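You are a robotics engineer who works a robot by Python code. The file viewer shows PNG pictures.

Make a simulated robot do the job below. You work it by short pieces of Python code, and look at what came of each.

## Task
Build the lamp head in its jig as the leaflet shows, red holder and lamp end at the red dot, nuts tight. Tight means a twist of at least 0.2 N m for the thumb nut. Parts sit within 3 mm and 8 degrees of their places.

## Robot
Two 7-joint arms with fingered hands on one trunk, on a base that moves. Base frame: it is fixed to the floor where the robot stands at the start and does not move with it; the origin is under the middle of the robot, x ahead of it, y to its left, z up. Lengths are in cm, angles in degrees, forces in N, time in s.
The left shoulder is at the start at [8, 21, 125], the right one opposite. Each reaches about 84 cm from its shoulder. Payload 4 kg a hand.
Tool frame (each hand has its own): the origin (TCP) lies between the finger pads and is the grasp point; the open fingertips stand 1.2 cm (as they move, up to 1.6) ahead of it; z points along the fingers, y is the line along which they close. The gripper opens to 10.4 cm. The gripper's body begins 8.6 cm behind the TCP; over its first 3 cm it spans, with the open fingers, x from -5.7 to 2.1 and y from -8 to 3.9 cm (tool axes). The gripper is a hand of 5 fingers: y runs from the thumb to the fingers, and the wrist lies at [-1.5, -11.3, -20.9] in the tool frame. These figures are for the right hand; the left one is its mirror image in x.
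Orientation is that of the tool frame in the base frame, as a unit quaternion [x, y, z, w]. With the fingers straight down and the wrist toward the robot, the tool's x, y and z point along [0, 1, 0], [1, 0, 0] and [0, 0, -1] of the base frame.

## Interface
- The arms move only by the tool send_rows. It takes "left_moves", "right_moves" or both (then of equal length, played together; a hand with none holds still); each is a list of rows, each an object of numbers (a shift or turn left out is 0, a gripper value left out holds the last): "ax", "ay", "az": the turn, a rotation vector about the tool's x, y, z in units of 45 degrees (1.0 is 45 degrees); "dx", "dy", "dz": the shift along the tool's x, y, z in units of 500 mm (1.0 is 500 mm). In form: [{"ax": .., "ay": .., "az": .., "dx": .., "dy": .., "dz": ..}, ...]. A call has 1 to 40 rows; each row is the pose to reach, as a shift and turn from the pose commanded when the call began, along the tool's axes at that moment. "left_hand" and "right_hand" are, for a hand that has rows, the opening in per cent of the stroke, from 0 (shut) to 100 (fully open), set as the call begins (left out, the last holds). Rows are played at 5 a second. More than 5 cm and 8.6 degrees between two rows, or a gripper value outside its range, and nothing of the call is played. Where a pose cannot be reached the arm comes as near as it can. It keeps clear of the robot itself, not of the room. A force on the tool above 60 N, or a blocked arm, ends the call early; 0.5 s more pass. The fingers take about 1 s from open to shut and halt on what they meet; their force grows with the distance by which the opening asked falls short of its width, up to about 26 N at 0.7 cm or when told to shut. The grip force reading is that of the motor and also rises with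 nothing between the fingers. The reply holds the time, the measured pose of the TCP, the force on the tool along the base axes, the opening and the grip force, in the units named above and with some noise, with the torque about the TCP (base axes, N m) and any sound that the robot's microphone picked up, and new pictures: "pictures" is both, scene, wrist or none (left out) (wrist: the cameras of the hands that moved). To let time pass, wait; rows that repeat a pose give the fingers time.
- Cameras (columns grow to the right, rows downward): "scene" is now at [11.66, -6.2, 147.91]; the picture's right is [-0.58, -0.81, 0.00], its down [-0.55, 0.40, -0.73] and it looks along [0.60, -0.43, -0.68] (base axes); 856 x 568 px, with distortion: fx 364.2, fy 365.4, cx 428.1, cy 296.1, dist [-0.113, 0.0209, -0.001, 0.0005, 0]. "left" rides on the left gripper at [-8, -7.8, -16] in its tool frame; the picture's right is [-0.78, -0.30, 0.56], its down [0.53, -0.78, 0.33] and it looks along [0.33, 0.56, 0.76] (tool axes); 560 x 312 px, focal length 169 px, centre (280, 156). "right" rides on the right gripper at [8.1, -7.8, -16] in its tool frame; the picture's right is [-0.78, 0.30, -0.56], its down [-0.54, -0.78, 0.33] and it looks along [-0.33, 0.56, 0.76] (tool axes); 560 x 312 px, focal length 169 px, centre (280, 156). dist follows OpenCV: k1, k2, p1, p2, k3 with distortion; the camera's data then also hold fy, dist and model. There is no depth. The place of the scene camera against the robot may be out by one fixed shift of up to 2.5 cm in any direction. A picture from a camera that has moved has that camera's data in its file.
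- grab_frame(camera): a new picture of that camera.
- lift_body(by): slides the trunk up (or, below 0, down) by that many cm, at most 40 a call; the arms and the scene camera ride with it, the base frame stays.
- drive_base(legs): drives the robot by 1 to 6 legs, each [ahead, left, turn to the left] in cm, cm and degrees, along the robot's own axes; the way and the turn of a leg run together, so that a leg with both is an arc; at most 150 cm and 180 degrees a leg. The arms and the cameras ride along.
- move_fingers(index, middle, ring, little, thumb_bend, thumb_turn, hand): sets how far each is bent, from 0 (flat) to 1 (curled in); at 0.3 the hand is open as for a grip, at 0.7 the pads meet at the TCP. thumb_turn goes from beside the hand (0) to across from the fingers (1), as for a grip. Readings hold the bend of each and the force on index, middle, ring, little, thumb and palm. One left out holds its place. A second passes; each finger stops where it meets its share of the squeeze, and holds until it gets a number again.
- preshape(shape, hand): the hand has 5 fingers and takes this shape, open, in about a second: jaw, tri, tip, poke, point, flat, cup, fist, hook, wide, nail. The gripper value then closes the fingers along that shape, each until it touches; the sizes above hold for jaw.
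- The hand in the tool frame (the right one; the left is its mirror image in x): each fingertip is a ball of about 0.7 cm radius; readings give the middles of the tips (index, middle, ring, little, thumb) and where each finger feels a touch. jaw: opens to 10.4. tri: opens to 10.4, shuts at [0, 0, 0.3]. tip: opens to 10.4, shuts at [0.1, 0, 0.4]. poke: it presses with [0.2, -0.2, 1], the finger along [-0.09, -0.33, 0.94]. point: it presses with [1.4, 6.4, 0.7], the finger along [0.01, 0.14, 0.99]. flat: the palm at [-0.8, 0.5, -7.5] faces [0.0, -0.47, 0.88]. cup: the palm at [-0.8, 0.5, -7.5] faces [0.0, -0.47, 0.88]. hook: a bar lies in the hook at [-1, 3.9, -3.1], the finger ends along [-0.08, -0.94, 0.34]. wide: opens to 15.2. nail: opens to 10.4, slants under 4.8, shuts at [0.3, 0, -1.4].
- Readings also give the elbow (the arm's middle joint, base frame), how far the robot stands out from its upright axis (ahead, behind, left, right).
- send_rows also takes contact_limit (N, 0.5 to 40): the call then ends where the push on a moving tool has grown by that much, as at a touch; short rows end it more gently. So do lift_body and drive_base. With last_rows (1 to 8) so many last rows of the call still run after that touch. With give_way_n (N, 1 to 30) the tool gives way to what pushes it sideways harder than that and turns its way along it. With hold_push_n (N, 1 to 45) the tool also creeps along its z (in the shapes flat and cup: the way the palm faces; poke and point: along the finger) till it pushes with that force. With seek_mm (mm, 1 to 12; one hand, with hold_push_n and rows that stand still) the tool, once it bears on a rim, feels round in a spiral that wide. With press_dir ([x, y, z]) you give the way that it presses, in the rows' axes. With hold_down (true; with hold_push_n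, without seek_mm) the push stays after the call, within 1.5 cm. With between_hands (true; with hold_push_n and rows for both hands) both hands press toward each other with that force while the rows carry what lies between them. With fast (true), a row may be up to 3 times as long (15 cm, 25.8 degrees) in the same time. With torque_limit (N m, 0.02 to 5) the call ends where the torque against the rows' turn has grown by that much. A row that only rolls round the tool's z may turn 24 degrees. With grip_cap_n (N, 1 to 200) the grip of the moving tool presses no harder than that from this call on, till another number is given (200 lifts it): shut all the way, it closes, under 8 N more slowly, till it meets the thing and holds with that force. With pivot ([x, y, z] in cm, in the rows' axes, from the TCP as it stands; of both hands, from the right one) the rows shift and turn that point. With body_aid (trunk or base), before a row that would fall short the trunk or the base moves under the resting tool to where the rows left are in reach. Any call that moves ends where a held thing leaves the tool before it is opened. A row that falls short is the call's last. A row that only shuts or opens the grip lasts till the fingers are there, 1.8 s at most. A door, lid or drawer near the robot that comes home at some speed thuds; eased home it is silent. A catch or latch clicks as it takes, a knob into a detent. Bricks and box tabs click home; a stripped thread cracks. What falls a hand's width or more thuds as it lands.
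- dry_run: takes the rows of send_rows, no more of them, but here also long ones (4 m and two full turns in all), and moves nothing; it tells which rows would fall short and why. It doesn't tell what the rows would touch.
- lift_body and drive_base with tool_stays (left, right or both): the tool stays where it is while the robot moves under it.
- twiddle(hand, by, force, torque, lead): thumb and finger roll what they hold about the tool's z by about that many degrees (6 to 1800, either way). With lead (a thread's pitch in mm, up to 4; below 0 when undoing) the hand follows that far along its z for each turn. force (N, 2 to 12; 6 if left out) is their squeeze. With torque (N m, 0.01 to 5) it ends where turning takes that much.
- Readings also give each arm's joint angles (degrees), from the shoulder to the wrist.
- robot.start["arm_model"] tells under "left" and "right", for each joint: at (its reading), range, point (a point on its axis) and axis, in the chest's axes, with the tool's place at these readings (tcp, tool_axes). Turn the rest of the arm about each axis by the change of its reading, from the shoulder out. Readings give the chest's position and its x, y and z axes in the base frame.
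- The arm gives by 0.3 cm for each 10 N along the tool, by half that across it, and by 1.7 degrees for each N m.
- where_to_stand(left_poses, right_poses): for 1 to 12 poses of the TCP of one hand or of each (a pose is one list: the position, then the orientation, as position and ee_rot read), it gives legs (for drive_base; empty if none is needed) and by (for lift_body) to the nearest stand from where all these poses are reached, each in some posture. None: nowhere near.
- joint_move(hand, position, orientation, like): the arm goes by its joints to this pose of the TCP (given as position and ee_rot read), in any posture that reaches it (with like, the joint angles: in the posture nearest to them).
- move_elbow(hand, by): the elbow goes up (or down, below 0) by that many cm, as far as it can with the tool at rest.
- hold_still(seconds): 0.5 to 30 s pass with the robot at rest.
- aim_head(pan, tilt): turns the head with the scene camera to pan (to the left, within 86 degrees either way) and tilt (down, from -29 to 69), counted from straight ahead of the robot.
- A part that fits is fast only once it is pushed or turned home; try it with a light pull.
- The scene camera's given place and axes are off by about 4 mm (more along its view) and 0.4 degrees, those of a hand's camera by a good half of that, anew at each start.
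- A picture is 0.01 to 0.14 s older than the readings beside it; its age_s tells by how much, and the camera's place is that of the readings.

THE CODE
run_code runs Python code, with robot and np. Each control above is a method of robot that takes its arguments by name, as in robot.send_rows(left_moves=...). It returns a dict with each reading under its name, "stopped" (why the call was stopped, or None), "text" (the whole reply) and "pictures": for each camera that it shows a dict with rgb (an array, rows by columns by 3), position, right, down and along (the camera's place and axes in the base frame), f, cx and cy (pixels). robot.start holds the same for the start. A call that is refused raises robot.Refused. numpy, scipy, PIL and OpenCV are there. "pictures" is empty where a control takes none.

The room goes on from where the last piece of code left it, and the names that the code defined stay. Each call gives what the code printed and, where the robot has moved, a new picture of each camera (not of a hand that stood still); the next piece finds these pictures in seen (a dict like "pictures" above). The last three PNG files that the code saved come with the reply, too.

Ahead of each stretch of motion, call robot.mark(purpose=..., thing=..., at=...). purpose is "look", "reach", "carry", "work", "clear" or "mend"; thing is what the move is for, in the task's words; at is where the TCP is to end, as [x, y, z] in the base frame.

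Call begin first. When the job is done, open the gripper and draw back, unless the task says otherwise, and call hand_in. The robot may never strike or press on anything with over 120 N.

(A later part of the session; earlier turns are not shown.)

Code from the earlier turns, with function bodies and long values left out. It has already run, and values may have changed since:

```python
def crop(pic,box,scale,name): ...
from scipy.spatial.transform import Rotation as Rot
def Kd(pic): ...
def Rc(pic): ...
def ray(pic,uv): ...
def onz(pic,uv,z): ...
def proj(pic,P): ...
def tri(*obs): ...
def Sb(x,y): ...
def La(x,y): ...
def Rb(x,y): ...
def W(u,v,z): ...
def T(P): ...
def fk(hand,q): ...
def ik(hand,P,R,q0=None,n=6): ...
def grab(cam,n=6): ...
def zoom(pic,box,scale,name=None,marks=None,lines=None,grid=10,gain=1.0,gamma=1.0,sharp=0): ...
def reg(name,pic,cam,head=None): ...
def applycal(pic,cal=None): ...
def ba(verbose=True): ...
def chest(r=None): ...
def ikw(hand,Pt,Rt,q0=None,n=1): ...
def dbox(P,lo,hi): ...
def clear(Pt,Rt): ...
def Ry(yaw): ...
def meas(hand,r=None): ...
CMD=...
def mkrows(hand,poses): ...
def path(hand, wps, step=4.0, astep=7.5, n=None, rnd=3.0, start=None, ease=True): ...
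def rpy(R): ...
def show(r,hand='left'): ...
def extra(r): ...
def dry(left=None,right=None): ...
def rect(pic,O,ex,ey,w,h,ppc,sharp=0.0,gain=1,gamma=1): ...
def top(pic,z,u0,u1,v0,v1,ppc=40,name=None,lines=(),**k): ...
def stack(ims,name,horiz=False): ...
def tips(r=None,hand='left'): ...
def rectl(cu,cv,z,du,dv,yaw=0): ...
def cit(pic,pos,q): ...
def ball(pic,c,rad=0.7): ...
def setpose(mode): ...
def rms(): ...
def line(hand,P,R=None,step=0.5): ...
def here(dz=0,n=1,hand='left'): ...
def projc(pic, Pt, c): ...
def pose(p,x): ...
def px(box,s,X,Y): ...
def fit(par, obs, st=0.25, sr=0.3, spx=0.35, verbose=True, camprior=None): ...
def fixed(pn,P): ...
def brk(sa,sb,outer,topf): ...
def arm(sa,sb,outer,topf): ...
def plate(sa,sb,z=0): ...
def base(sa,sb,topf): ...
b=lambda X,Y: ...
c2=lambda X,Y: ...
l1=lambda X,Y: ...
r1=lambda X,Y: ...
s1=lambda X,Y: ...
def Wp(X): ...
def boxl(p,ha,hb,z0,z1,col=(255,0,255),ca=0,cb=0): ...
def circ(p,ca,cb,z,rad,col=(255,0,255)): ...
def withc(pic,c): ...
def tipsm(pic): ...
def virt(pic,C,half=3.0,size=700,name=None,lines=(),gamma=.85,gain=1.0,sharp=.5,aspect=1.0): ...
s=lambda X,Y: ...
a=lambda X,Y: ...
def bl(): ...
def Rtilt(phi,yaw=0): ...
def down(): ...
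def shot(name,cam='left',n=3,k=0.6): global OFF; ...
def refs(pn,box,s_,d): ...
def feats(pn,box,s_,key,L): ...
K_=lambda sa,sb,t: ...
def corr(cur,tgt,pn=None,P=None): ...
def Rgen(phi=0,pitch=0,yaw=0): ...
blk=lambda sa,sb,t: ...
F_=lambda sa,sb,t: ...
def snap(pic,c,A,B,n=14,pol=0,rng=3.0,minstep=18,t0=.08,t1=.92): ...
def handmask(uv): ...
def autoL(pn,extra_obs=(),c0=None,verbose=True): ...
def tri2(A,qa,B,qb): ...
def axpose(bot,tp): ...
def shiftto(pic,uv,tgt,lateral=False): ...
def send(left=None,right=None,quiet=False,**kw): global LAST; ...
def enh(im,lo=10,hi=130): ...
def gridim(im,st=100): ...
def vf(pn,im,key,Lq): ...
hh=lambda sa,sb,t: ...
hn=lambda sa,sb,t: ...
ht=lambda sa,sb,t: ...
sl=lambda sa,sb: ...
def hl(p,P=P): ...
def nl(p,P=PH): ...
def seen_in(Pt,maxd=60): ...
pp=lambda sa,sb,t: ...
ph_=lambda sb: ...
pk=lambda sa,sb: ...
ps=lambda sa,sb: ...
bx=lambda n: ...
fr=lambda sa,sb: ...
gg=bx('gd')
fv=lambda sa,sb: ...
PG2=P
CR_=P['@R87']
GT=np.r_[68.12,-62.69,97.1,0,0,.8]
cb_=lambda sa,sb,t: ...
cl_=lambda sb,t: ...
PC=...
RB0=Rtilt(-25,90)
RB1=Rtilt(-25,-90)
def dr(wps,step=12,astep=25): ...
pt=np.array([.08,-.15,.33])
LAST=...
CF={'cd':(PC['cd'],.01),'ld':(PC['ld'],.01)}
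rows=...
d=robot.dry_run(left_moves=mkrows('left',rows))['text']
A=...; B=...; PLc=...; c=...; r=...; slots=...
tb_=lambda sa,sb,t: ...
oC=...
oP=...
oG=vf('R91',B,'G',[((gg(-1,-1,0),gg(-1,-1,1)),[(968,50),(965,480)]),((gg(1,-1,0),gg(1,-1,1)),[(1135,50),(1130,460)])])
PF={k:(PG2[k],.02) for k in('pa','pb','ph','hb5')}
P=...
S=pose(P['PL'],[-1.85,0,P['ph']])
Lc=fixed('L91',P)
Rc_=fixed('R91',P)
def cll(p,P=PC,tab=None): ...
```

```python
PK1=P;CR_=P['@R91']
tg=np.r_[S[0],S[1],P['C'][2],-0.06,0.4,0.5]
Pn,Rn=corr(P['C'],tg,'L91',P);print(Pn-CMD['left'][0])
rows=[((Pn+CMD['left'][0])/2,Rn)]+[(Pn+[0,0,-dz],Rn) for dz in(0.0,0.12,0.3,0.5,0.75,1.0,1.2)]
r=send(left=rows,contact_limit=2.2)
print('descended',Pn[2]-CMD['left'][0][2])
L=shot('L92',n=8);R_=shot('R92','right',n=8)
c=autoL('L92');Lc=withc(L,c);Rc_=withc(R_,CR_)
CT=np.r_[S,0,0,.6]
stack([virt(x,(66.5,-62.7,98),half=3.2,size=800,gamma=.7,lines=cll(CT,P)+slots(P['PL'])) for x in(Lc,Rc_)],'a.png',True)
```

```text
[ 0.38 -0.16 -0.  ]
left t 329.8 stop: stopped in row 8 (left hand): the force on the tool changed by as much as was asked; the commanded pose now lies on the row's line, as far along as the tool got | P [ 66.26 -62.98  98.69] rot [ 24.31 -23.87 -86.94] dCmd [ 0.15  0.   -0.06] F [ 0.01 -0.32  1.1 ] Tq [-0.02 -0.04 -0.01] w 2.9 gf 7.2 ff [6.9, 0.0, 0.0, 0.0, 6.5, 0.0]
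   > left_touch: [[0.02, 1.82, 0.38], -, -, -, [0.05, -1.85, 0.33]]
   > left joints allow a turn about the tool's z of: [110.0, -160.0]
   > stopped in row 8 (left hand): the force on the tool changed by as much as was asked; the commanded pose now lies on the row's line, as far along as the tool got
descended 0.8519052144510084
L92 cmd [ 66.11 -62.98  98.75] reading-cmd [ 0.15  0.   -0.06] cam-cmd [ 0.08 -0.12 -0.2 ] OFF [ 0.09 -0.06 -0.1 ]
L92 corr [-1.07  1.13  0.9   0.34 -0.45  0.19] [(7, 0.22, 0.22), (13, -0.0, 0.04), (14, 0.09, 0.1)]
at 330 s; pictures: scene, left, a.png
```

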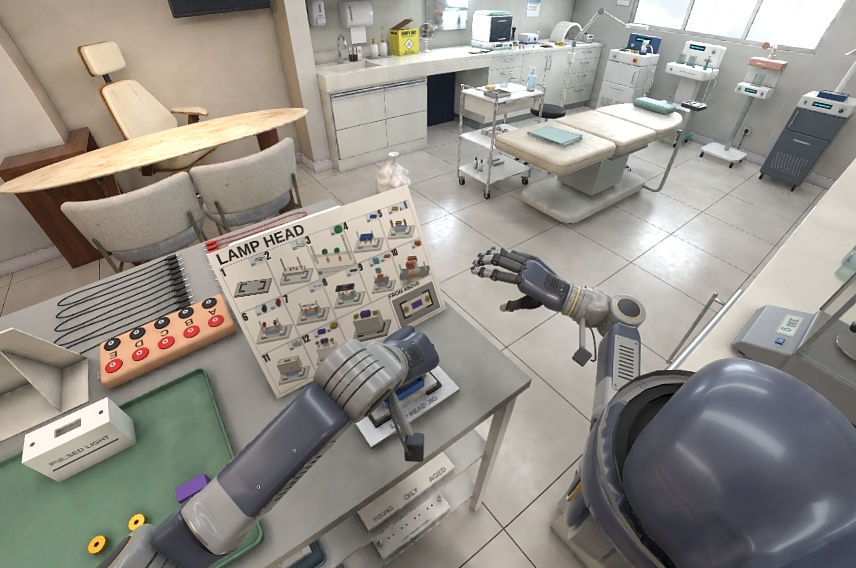

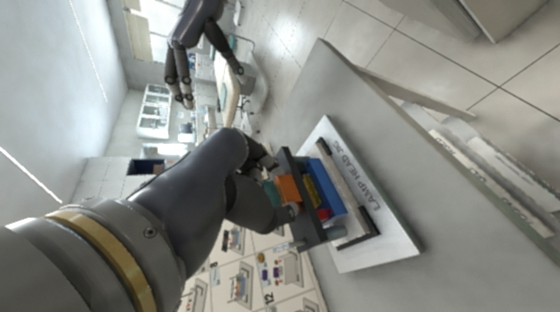

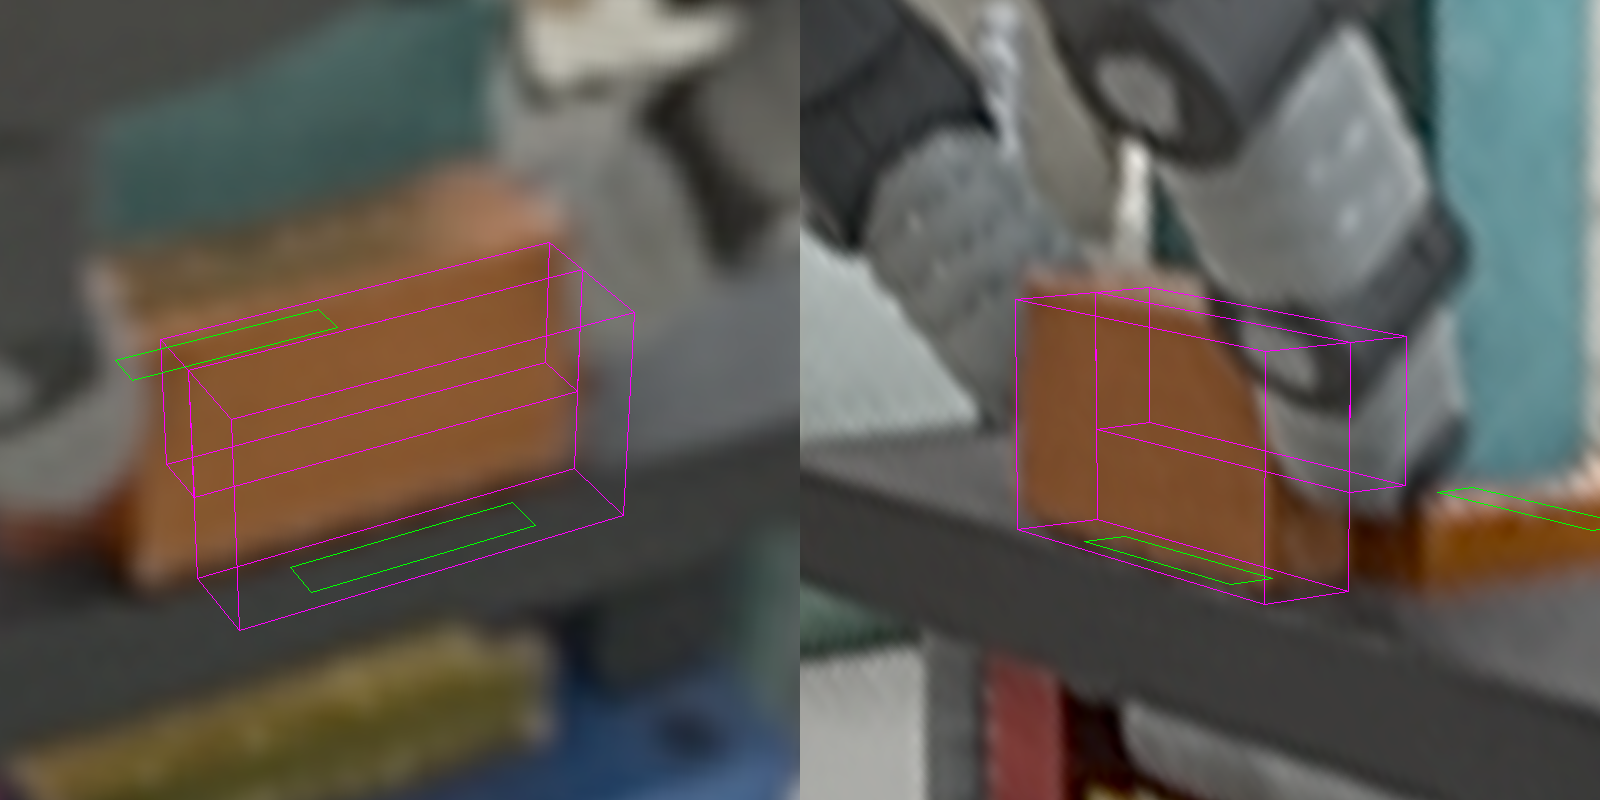

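```python
robot.mark(purpose='clear',thing='front clamp',at=[float(x) for x in W(63.5,-63,101)])
P0=CMD['left'][0].copy();R0=CMD['left'][1]
r=send(left=[(P0+d_,R0) for d_ in np.array([[0,0,0],[0,0,0],[-0.03,0,0.04]])],left_hand=45,quiet=True);print(r['stopped'],r['left_grip_width'])
PK=np.array([63.97,2.59,91.08])-RB0@pt;print(PK)
robot.mark(purpose='reach',thing='rear clamp',at=[float(x) for x in W(*PK)])
rows=path('left',[((64.8,-63,100.3),None),((62,-61,102.5),None),((62,-45,103.5),Rtilt(18,-50)),((63,-24,103),Rtilt(0,20)),((63.6,0,98),RB0),(PK+[0,0,2.2],None)],step=4.5,astep=8,rnd=2.0)
d=robot.dry_run(left_moves=mkrows('left',rows))['text'];print(len(rows),d[:200])
if d.startswith('every') and not r['stopped']:
    r=send(left=rows,left_hand=47)
    L=shot('L93',n=6);R_=shot('R93','right',n=8);Rc_=withc(R_,CR_)
    A=gridim(virt(L,(63.9,2.6,91.5),half=4,size=800,gamma=.8,lines=cll(PC['C1'])+[(ball(L,W(*t)),(0,255,255)) for t in tipsm(L)[[0,4]]]));print(tipsm(L))
    B=virt(Rc_,(67.5,-62.7,98.5),half=4,size=800,gamma=.7,lines=cll(CT,PK1));stack([A,B],'a.png',True)
```

```text
None 4.56
[63.9   2.74 91.41]
28 every row is in reach
left fingertips at the last pose, as now bent (base frame): [[62.3, -16.0, 93.2], [58.3, -18.3, 97.4], [56.5, -18.0, 97.5], [55.2, -17.8, 97.6], [60.1, -21.9, 93.3]]
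left t 338.4 stop: None | P [63.82  2.99 93.71] rot [-19.66 -19.69  88.55] dCmd [-0.08  0.25  0.1 ] F [-0.98 -0.24  0.7 ] Tq [ 0.03 -0.01 -0.01] w 4.73 gf 0.1 ff [0.0, 0.0, 0.0, 0.1, 0.0, 0.1]
   > left joints allow a turn about the tool's z of: [280.0, -190.0]
L93 cmd [63.9   2.74 93.61] reading-cmd [-0.08  0.25  0.1 ] cam-cmd [-0.07 -0.06 -0.03] OFF [-0.01  0.03 -0.02]
[[64.04  5.82 93.27]
 [61.08  2.31 97.49]
 [59.24  2.07 97.65]
 [58.01  1.81 97.72]
 [64.08 -0.42 93.3 ]]
at 338 s; pictures: scene, left, a.png
```

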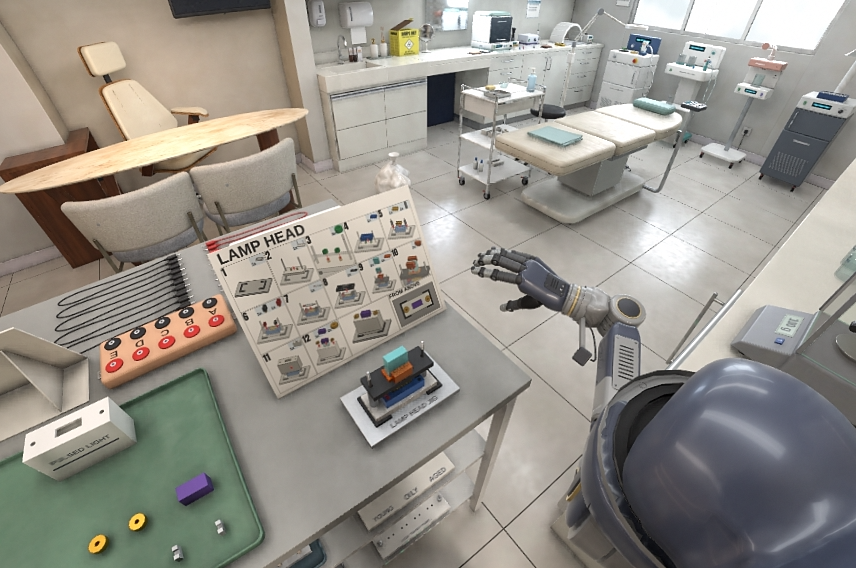

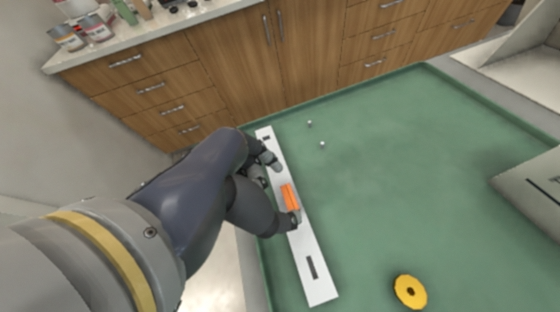

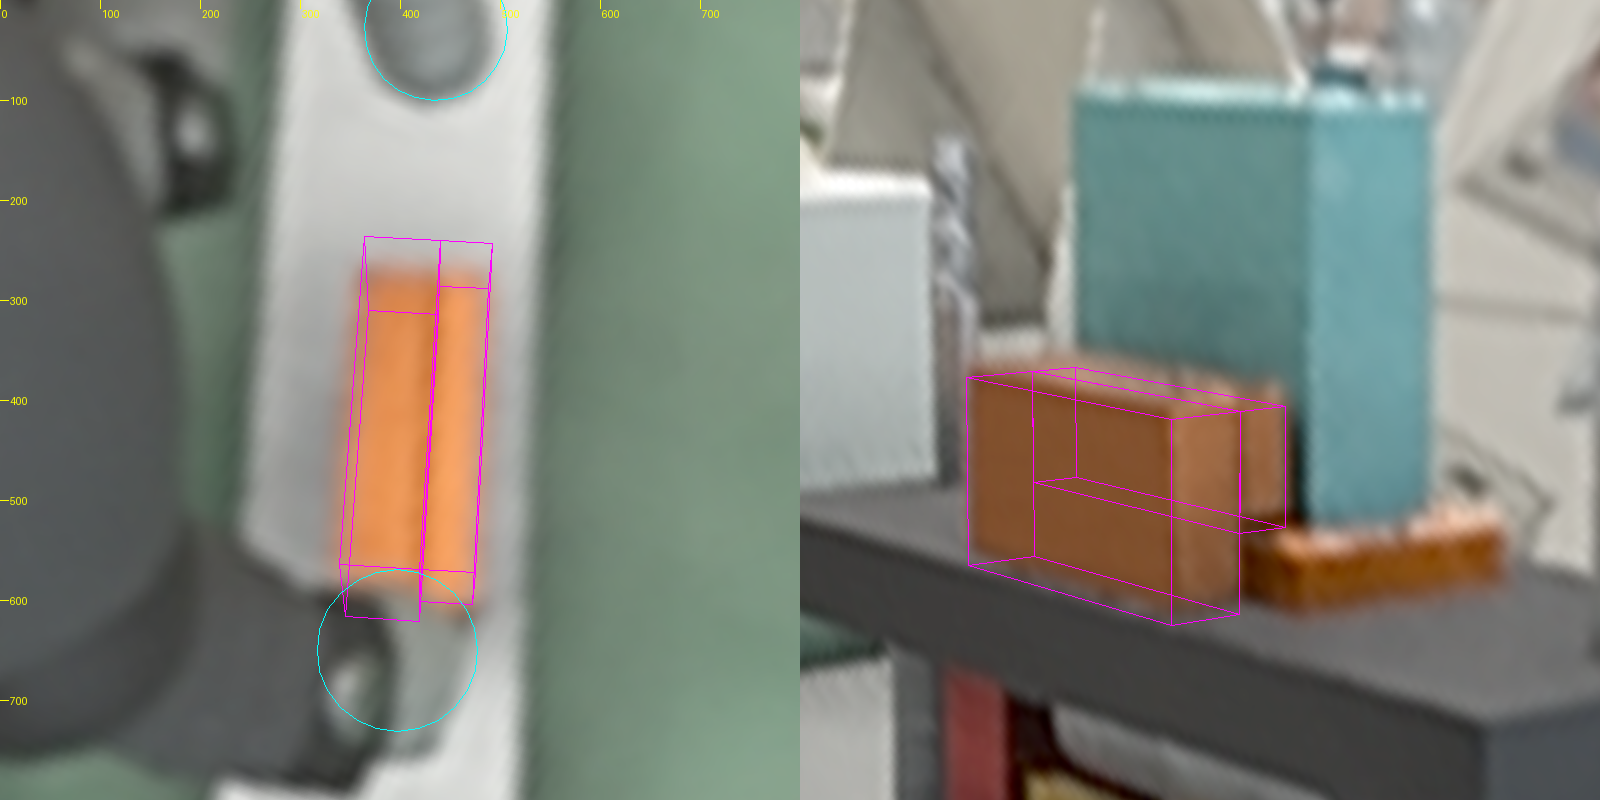

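```python
A=gridim(top(L,89.63,61,67,-9,17,58));A.save('a.png')
```

```text
at 338 s; pictures: a.png
```

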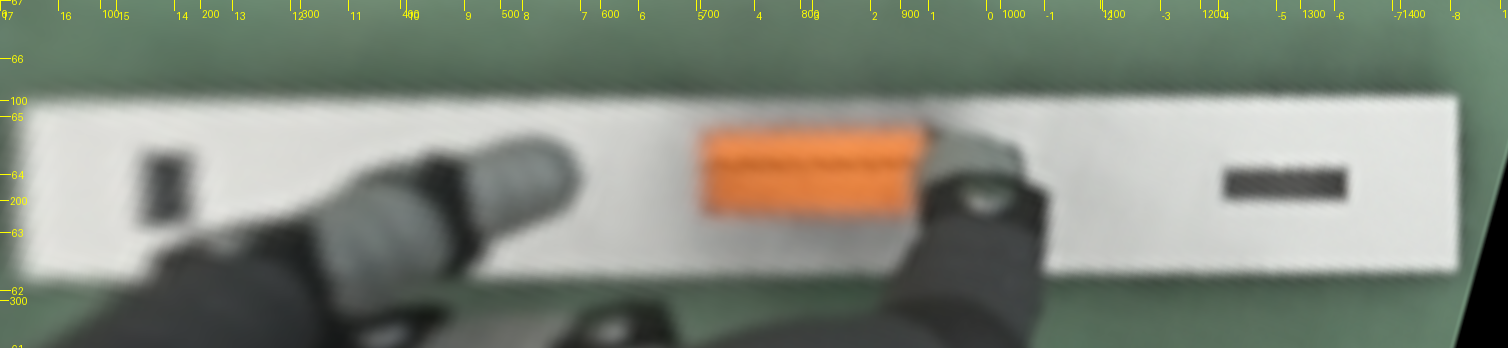

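```python
r=send(left=[(np.array(p_),RB0) for p_ in((63.92,2.42,93.0),(63.92,2.4,92.2),(63.92,2.4,91.6),(63.92,2.4,91.33))],contact_limit=3)
if not r['stopped']:
    r=send(left=here(0,4),left_hand=0,grip_cap_n=7);print(tips())
    if not r['stopped']:
        robot.mark(purpose='carry',thing='rear clamp',at=[float(x) for x in W(70.0,-62.8,98.5)])
        r=send(left=line('left',CMD['left'][0]+[0,0,1.8],step=0.6),contact_limit=8)
    L=shot('L94',n=6);Lc=withc(L,np.array([0,.38,.05,0,0,0]));A=gridim(virt(Lc,(63.9,2.6,92.5),half=3.2,size=900,gamma=.8,lines=cll(PC['C1']+[0,0,1.8,0,0,0])));A.save('a.png')
```

```text
left t 339.8 stop: None | P [63.88  2.47 91.24] rot [-19.48 -19.66  88.45] dCmd [-0.04  0.07 -0.09] F [ 0.77 -0.68  0.  ] Tq [-0.    0.01 -0.04] w 4.73 gf 0.0 ff [0.0, 0.0, 0.1, 0.0, 0.1, 0.0]
   > left joints allow a turn about the tool's z of: [80.0, -200.0]
left t 341.5 stop: None | P [63.88  2.48 91.23] rot [-19.73 -19.79  88.42] dCmd [-0.04  0.08 -0.1 ] F [ 0.16 -0.15 -0.2 ] Tq [ 0.   -0.04 -0.05] w 2.95 gf 6.9 ff [7.5, 0.0, 0.1, 0.0, 7.5, 0.0]
   > left_mean force: [-0.06, -0.03, -0.19]
   > left_touch: [[0.03, 1.68, 0.39], -, -, -, [0.04, -1.87, 0.32]]
   > right_mean force: [0.1, -0.1, 0.07]
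   > left joints allow a turn about the tool's z of: [80.0, -200.0]
[[63.93  4.57 90.81]
 [60.81  2.26 95.88]
 [59.02  1.89 95.91]
 [57.76  1.75 95.81]
 [64.11 -0.04 91.  ]]
left t 343.1 stop: stopped in row 3 (left hand): the held thing left the tool; the commanded pose is now the measured one | P [63.88  2.49 93.13] rot [-19.63 -19.87  88.53] dCmd [0. 0. 0.] F [-0.22  0.03  1.  ] Tq [-0.03  0.01  0.01] w 1.67 gf 6.9 ff [0.0, 0.0, 0.1, 0.0, 0.0, 0.1]
   > left joints allow a turn about the tool's z of: [290.0, -190.0]
   > stopped in row 3 (left hand): the held thing left the tool; the commanded pose is now the measured one
L94 cmd [63.88  2.49 93.13] reading-cmd [0. 0. 0.] cam-cmd [-0.02  0.02 -0.08] OFF [-0.01  0.02 -0.03]
at 344 s; pictures: scene, left, a.png
```

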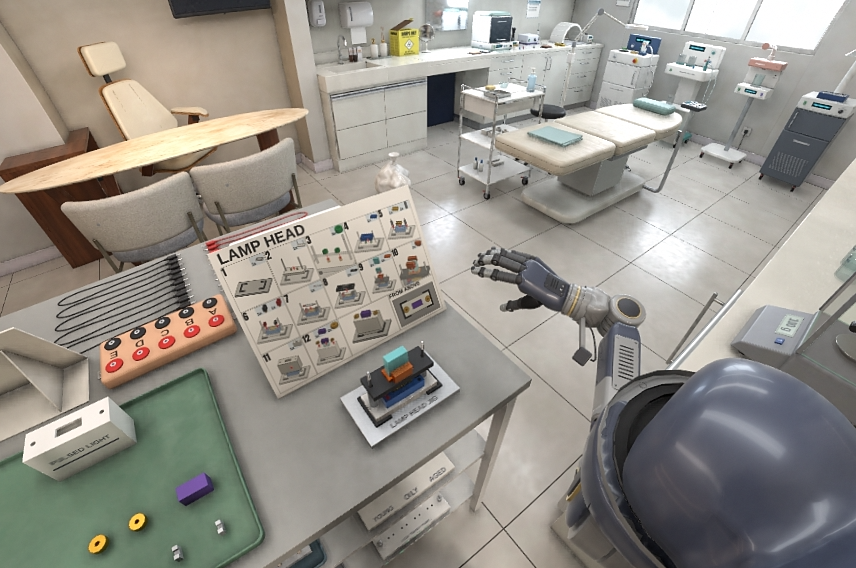

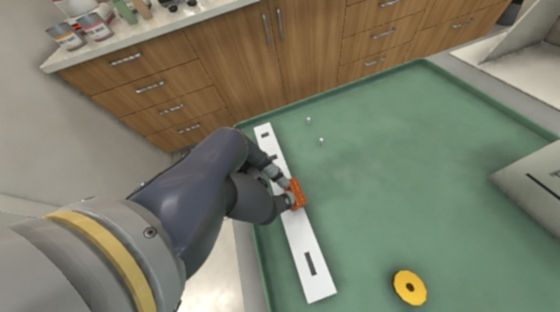

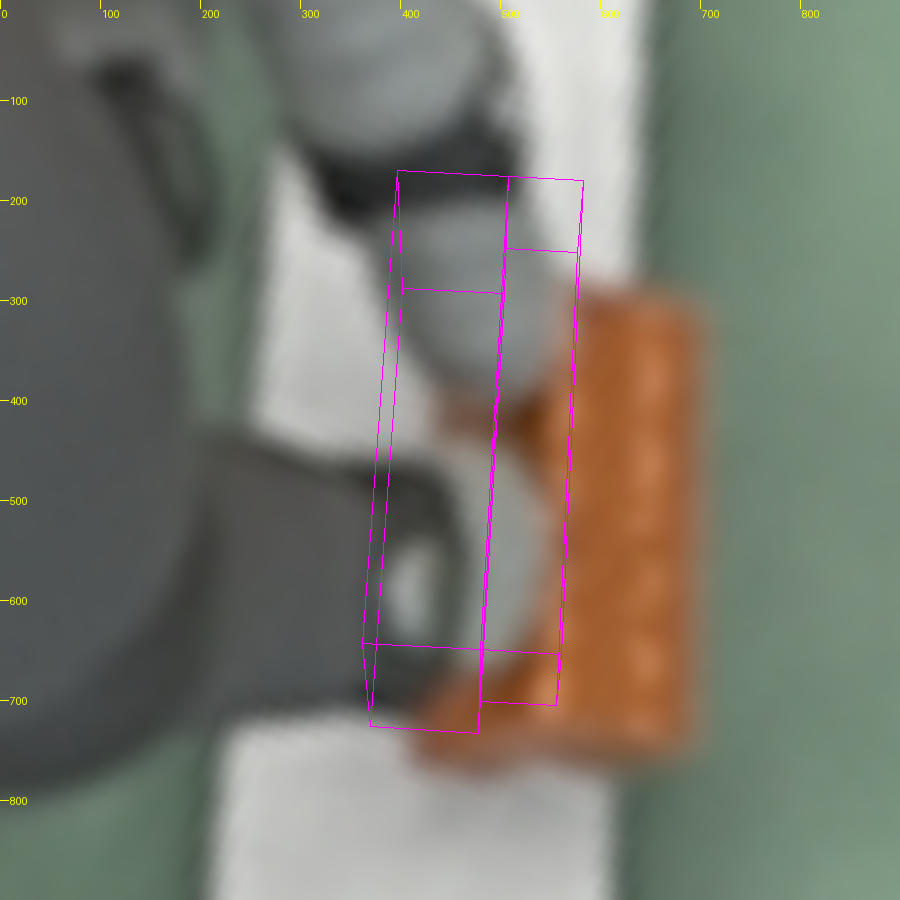

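```python
robot.mark(purpose='mend',thing='rear clamp',at=[float(x) for x in W(63.9,2.4,93.6)])
r=send(left=[(CMD['left'][0]+[0,0,dz],RB0) for dz in(.2,.4,.5)],left_hand=50)
L=shot('L95',n=8);Lc=withc(L,np.array([0,.38,.05,0,0,0]))
A=gridim(virt(Lc,(64.3,2.6,90.5),half=3.2,size=900,gamma=.8));A.save('a.png')
gridim(top(Lc,89.63,61,67,-9,17,58)).save('b.png')
S95=shot('S95','scene',n=4);print(proj(S95,W(64,2.6,90.5)))
```

```text
left t 345.0 stop: None | P [64.02  2.53 93.64] rot [-19.54 -19.75  88.32] dCmd [0.14 0.04 0.01] F [ 0.66  0.24 -0.7 ] Tq [-0.01  0.02  0.01] w 5.01 gf 0.0 ff [0.0, 0.1, 0.1, 0.0, 0.0, 0.1]
   > left joints allow a turn about the tool's z of: [280.0, -190.0]
L95 cmd [63.88  2.49 93.63] reading-cmd [0.14 0.04 0.01] cam-cmd [-0.   -0.05  0.01] OFF [ 0.04  0.   -0.01]
[[-35.96 682.59]]
at 345 s; pictures: scene, left, a.png, b.png
```

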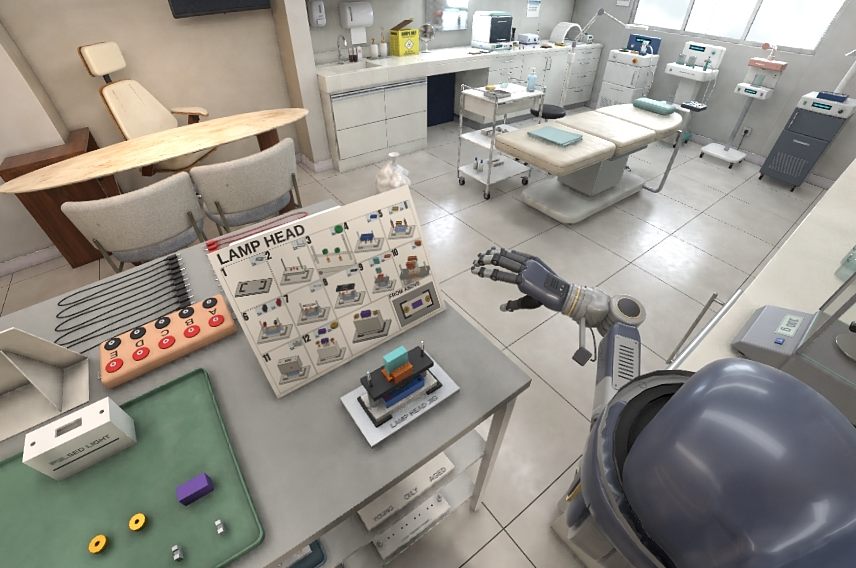

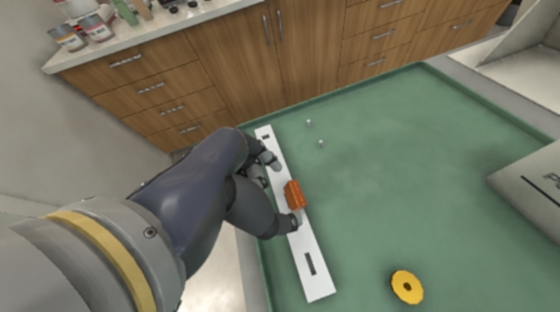

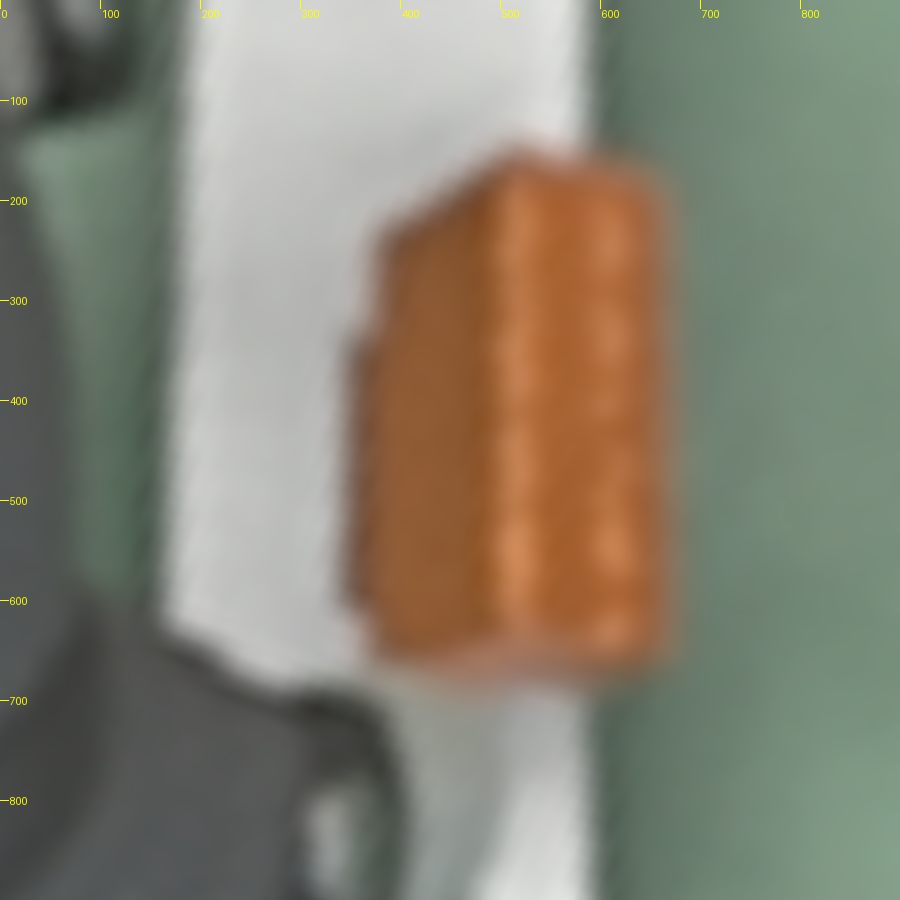

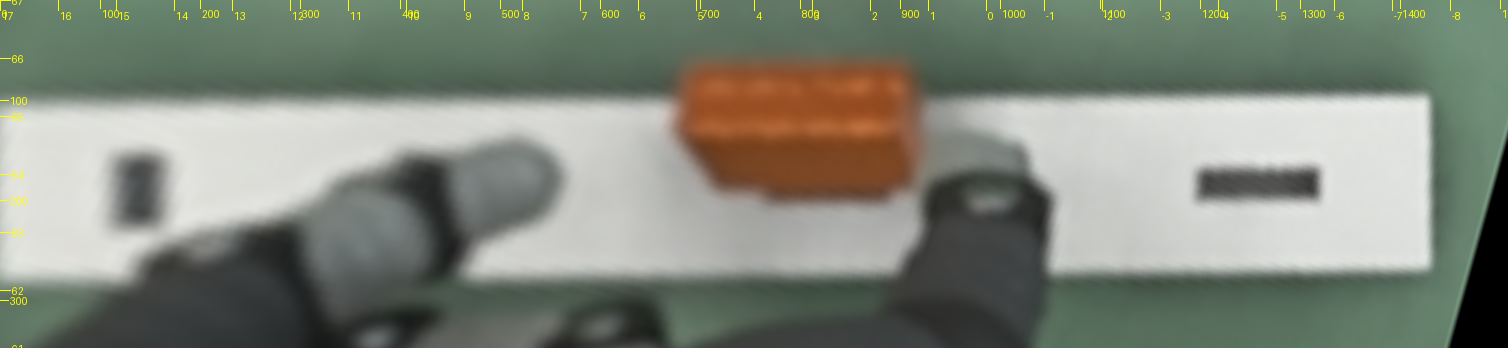

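```python
Lc=withc(L,np.array([0,.30,.05,0,0,0]))
o=vf('L95',A,'C',[(cb_(-1,1,1),(505,143)),(cl_(1,1),(665,175)),(cb_(-1,1,0),(378,225)),(cb_(-1,-1,0),(365,665)),(cb_(-1,-1,1),(500,640)),(cl_(-1,1),(680,655)),((tb_(-1,1,0),tb_(-1,1,1)),[(350,338)]),((tb_(-1,-1,0),tb_(-1,-1,1)),[(340,610)])])
P=fit({**CF,'td':(PK1['td'],.01),'C':([64.05,2.59,90.1,0,27,0],[.3,.1,.3,2,10,2])},o,camprior={'L95':(np.array([0,.30,.05,0,0,0]),np.array([.04,.05,.08,.05,.05,.05]))})
print(pose(P['C'],[-.19,0,-.76]),pose(P['C'],[.19,0,-.76]),pose(P['C'],[.39,0,0]),pose(P['C'],[.93,0,.77]),pose(P['C'],[.2,0,1.3]))
virt(fixed('L95',P),(64.3,2.6,90.5),half=3.2,size=800,gamma=.8,lines=cll(P['C'],P,P['td'])+boxl(PC['C1'],.26,1.05,0,0,(0,255,0)),name='a.png')
print(LAST['left_joint angles'],T(LAST['left_elbow']))
q0=np.array(LAST['left_joint angles'])
for ph in(-25,-10,2,15):
    print(ph,[np.round(ikw('left',np.array([64.5,2.5,z_]),Rtilt(ph,90),q0)[0]) for z_ in(91.3,93.5)])
```

```text
cd [0.39 1.75 1.92] +- [0.01 0.01 0.01]
ld [0.54 0.77] +- [0.01 0.01]
td [0.19 1.   0.76] +- [0.01 0.01 0.01]
C [64.06  2.66 89.95  3.36 29.94  1.16] +- [0.05 0.07 0.18 1.09 1.36 0.66]
@L95 [-0.    0.28  0.06 -0.01  0.   -0.  ] +- [0.04 0.05 0.08 0.05 0.05 0.05]
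res [('L95', 0.2), ('L95', 0.1), ('L95', 0.2), ('L95', 0.8), ('L95', 0.3), ('L95', 0.4), ('L95', 0.4), ('L95', 0.2)]
[63.51  2.69 89.39] [63.84  2.7  89.2 ] [64.39  2.67 89.76] [65.25  2.65 90.15] [64.88  2.6  90.98]
[-3.3, 3.7, 28.7, 115.8, -25.6, -81.7, 68.3] [ 30.72 -19.98  95.53]
-25 [array([-29.,   4.,  54., 112., -27., -77.,  70.]), array([-38.,  10.,  67., 114., -30., -79.,  62.])]
-10 [array([-35.,  27.,  70., 105., -48., -80.,  48.]), array([-35.,  33.,  71., 107., -52., -80.,  43.])]
2 [array([-31.,  39.,  70.,  96., -64., -81.,  41.]), array([-30.,  42.,  69.,  98., -66., -83.,  38.])]
15 [array([-26.,  45.,  66.,  85., -77., -85.,  39.]), array([-27.,  51.,  72.,  87., -84., -82.,  36.])]
at 345 s; pictures: a.png
```

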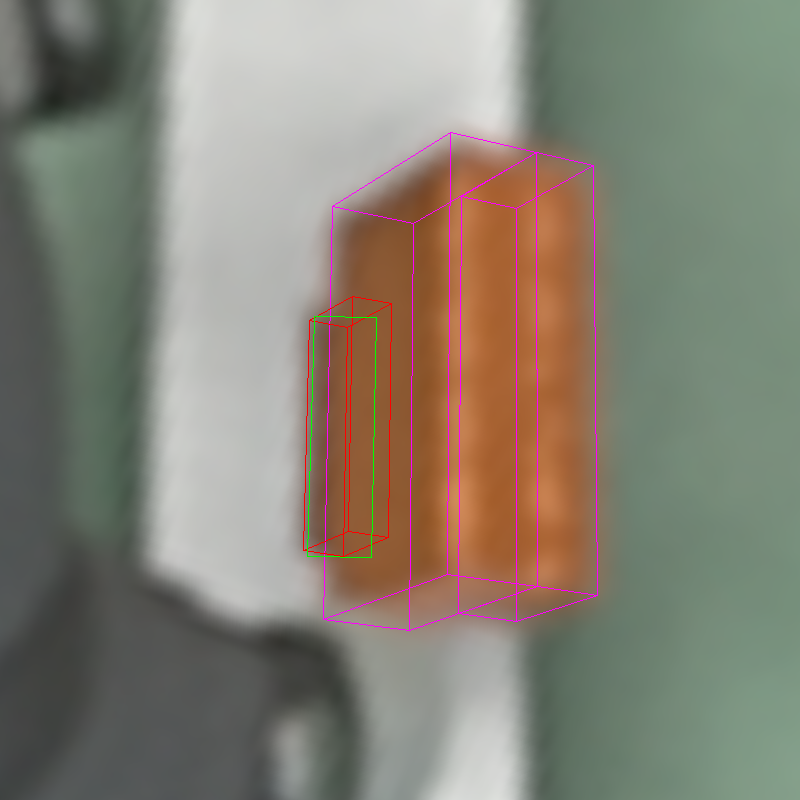

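```python
Cl=np.r_[64.06,2.64,89.87,0,30,0];RB2=Rtilt(5,90)
PK=pose(Cl,[.15,0,1.35])-RB2@pt-[0.03,0.29,0.03];print(PK)
robot.mark(purpose='mend',thing='rear clamp',at=[float(x) for x in W(*PK)])
rows=path('left',[(PK+[0,0,1.5],RB2),(PK,None)],step=0.7,astep=7,rnd=0.5)
d=robot.dry_run(left_moves=mkrows('left',rows))['text'];print(len(rows),d[:30])
r=send(left=rows,contact_limit=3);print(LAST['left_joint angles'],T(LAST['left_elbow']))
L=shot('L96',n=8);Lc=withc(L,np.array([0,.30,.05,0,0,0]))
A=gridim(virt(Lc,(64.6,2.6,90.7),half=4,size=900,gamma=.8,lines=cll(Cl)+[(ball(Lc,W(*(t+[0,.3,.05]))),(0,255,255)) for t in tipsm(L)[[0,4]]]));A.save('a.png');print(tipsm(L))
gridim(top(Lc,89.63,61,67,-9,17,58)).save('b.png')
```

```text
[64.94  2.5  91.26]
8 every row is in reach
left fin
left t 347.1 stop: None | P [64.82  2.52 91.16] rot [ 3.78  4.04 90.03] dCmd [-0.12  0.02 -0.1 ] F [ 0.03 -0.09  0.5 ] Tq [ 0.03 -0.01  0.01] w 5.0 gf 0.1 ff [0.0, 0.1, 0.0, 0.1, 0.1, 0.0]
   > left joints allow a turn about the tool's z of: [260.0, -130.0]
[-1.2, 24.4, 23.9, 93.3, -46.2, -99.9, 52.4] [ 41.12 -19.59  97.71]
L96 cmd [64.94  2.5  91.26] reading-cmd [-0.12  0.02 -0.1 ] cam-cmd [-0.06  0.01 -0.  ] OFF [-0.04  0.01 -0.03]
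[[64.8   5.85 90.82]
 [64.52  2.07 96.02]
 [62.99  1.91 96.92]
 [61.92  1.83 97.72]
 [64.88 -0.82 90.91]]
at 347 s; pictures: scene, left, a.png, b.png
```

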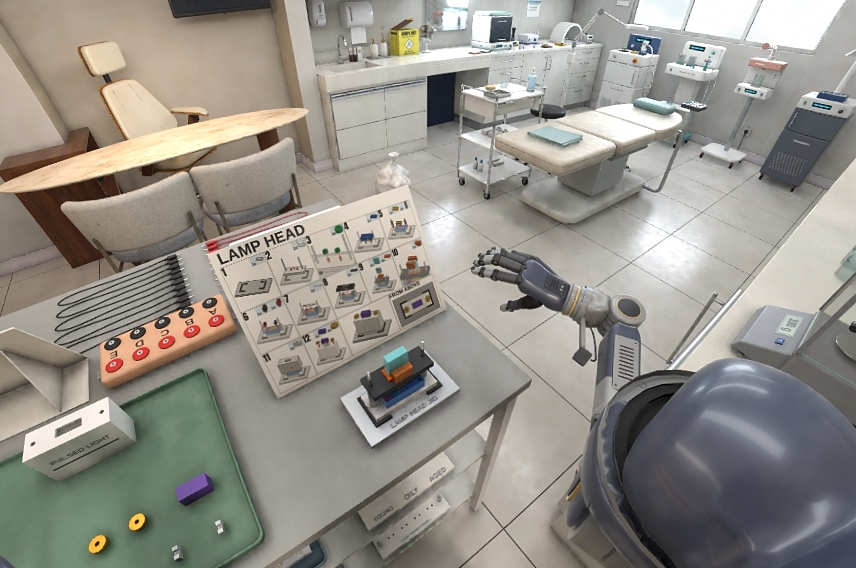

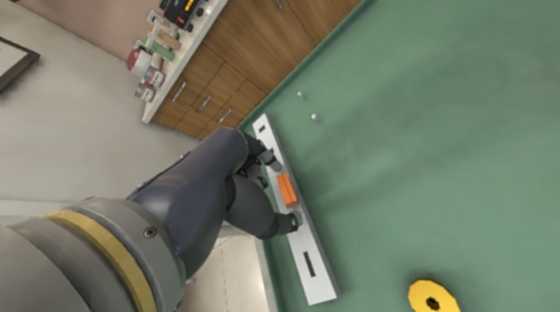

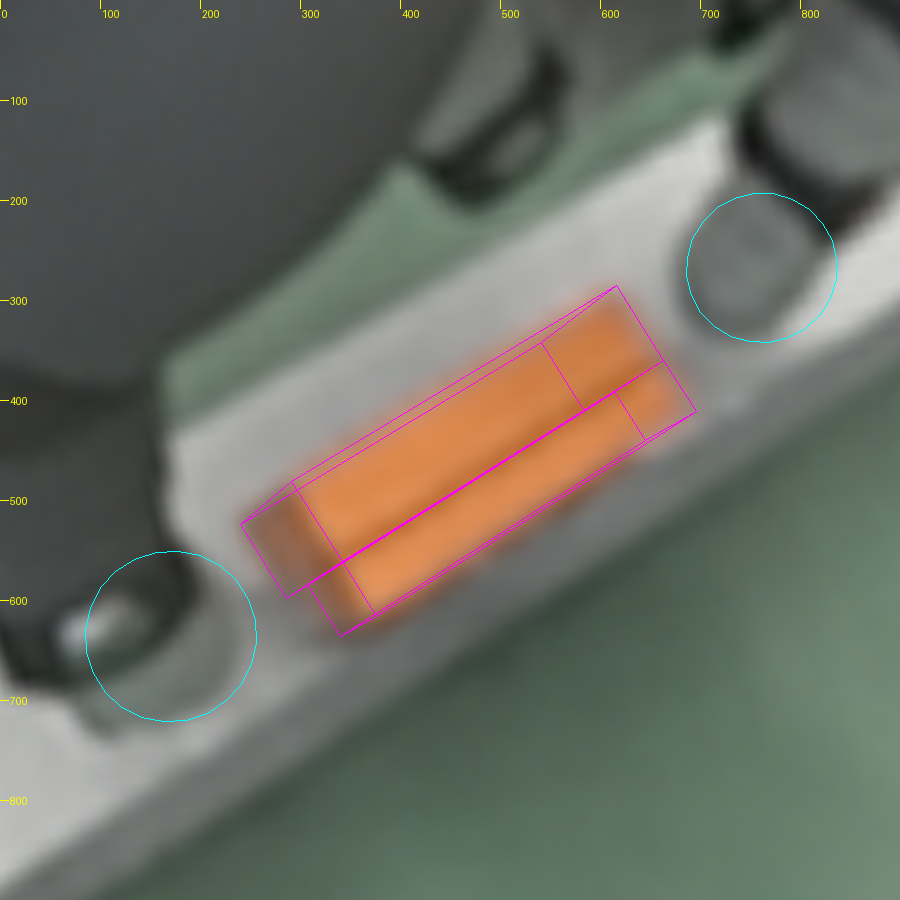

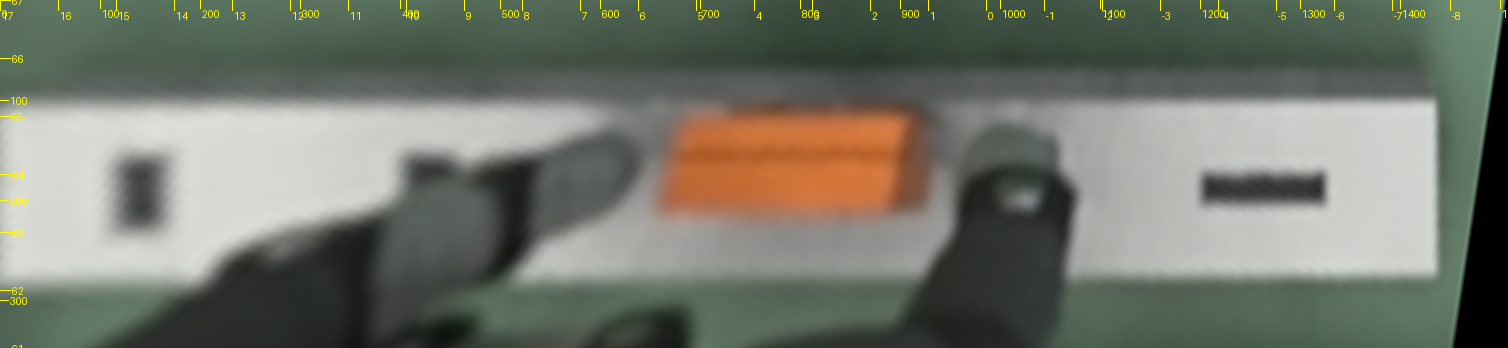

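```python
r=send(left=here(0,4),left_hand=0,grip_cap_n=7);print(tips())
L=shot('L97',n=4);Lc=withc(L,np.array([0,.30,.05,0,0,0]));A=virt(Lc,(64.6,2.6,90.7),half=3.5,size=750,gamma=.8,lines=cll(Cl))
if not r['stopped']:
    ax=np.array([.45,0,.89]);r=send(left=line('left',CMD['left'][0]+ax*1.4,step=0.35),contact_limit=4);print(LAST['left_joint angles'],tips())
L=shot('L98',n=4);Lc=withc(L,np.array([0,.30,.05,0,0,0]));B=virt(Lc,np.array([64.6,2.6,90.7])+ax*1.4,half=3.5,size=750,gamma=.8,lines=cll(Cl+np.r_[ax*1.4,0,0,0]));stack([A,B],'a.png',True)
```

```text
left t 349.2 stop: None | P [64.81  2.53 91.15] rot [ 3.78  4.04 90.03] dCmd [-0.13  0.03 -0.11] F [-0.28 -0.1  -0.5 ] Tq [0.02 0.02 0.  ] w 2.99 gf 7.3 ff [6.9, 0.0, 0.0, 0.0, 6.5, 0.0]
   > left_mean force: [-0.04, 0.23, 0.05]
   > left_touch: [[-0.01, 1.59, 0.4], -, -, -, [0.07, -2.04, 0.32]]
   > right_mean force: [-0.09, -0.14, -0.08]
   > left joints allow a turn about the tool's z of: [260.0, -130.0]
[[64.84  4.66 90.7 ]
 [64.53  2.28 96.88]
 [62.88  1.89 97.78]
 [61.85  1.91 98.39]
 [64.84  0.   90.82]]
L97 cmd [64.94  2.5  91.26] reading-cmd [-0.13  0.03 -0.11] cam-cmd [-0.08  0.02 -0.01] OFF [-0.08  0.02 -0.05]
left t 350.4 stop: None | P [65.47  2.51 92.4 ] rot [ 3.78  4.04 90.03] dCmd [-0.11  0.01 -0.1 ] F [-0.37 -0.45 -0.8 ] Tq [-0.    0.01 -0.01] w 2.99 gf 6.9 ff [6.9, 0.0, 0.1, 0.0, 6.8, 0.0]
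   > left_touch: [[-0.04, 1.64, 0.31], -, -, -, [-0.02, -2.02, 0.37]]
   > left joints allow a turn about the tool's z of: [130.0, -130.0]
[-1.0, 26.5, 23.4, 93.0, -47.2, -101.2, 51.3] [[65.49  4.64 91.95]
 [65.17  2.22 98.31]
 [63.54  2.14 99.26]
 [62.42  1.94 99.67]
 [65.49 -0.02 92.07]]
L98 cmd [65.57  2.5  92.5 ] reading-cmd [-0.11  0.01 -0.1 ] cam-cmd [-0.02 -0.24 -0.13] OFF [-0.07 -0.06 -0.09]
at 350 s; pictures: scene, left, a.png
```

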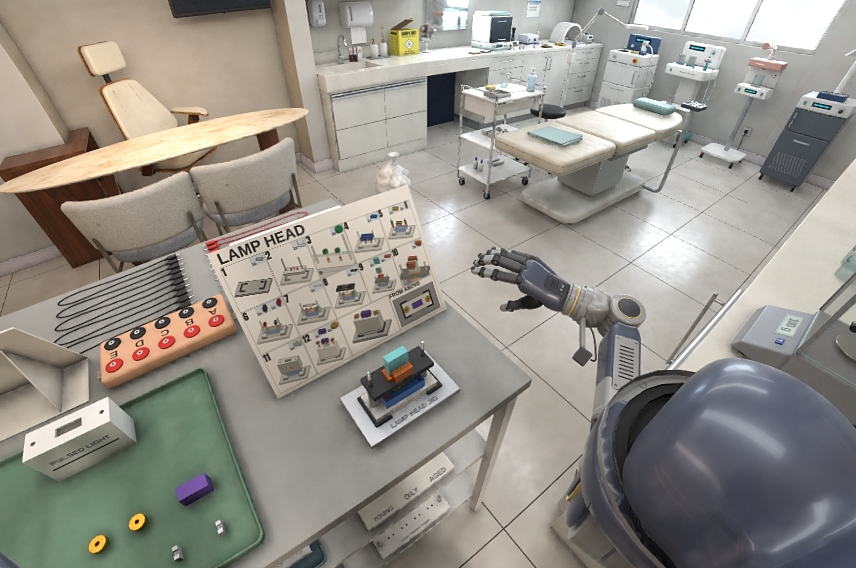

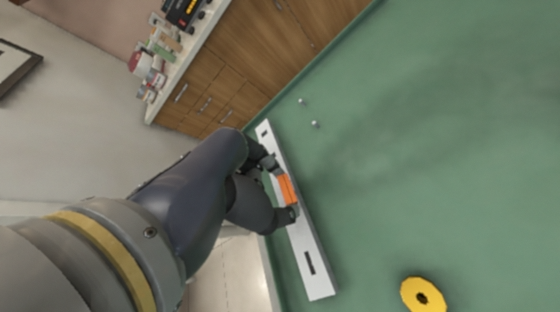

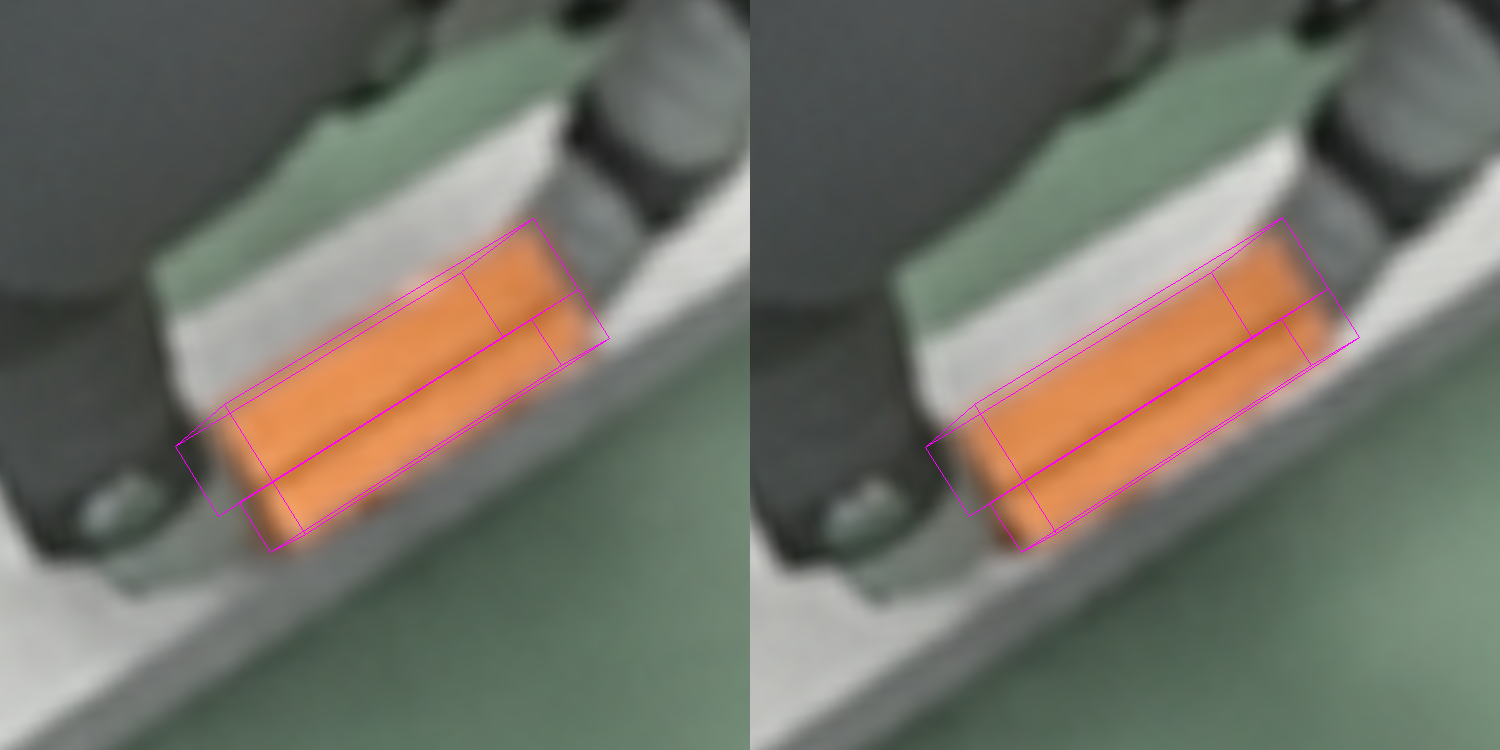

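```python
act=CMD['left'][0]+np.array([-0.07,0.26,-0.04]);org=Cl[:3]+ax*1.4+[0,-.13,0]
inT=RB2.T@(org-act);Rrel=RB2.T@Rot.from_rotvec([0,30,0],degrees=True).as_matrix();print(inT,Rot.from_matrix(RB1@Rrel).as_euler('xyz',degrees=True))
tgtO=np.array([70.45,-62.67,98.1]);PH_=tgtO-RB1@inT-np.array([0.0,0.1,0.03]);print(PH_)
robot.mark(purpose='carry',thing='rear clamp',at=[float(x) for x in W(*(PH_+[-.5,0,-1.35]))])
rows=path('left',[((66,1.5,99),None),((66.5,-18,104),Rtilt(-8,15)),((71.5,-44,105.5),Rtilt(-22,-68)),((72.3,-61.5,104.5),RB1),(PH_,None)],step=4.0,astep=7.5,rnd=2.2)
d=robot.dry_run(left_moves=mkrows('left',rows))['text'];print(len(rows),d[:230]);print([p_ for p_,_ in rows[-5:]])
```

```text
[ 0.69 -0.25  1.41] [   0.    0. -180.]
[ 70.42 -63.02  99.64]
30 every row is in reach
left fingertips at the last pose, as now bent (base frame): [[44.1, -85.0, 99.3], [48.0, -84.0, 104.6], [49.9, -84.4, 104.6], [51.1, -84.6, 104.4], [45.7, -80.7, 99.4]]
[array([ 71.96, -54.07, 104.92]), array([ 72.14, -58.03, 104.7 ]), array([ 71.9 , -61.63, 103.5 ]), array([ 70.9 , -62.63, 100.89]), array([ 70.42, -63.02,  99.64])]
at 350 s; pictures: scene
```

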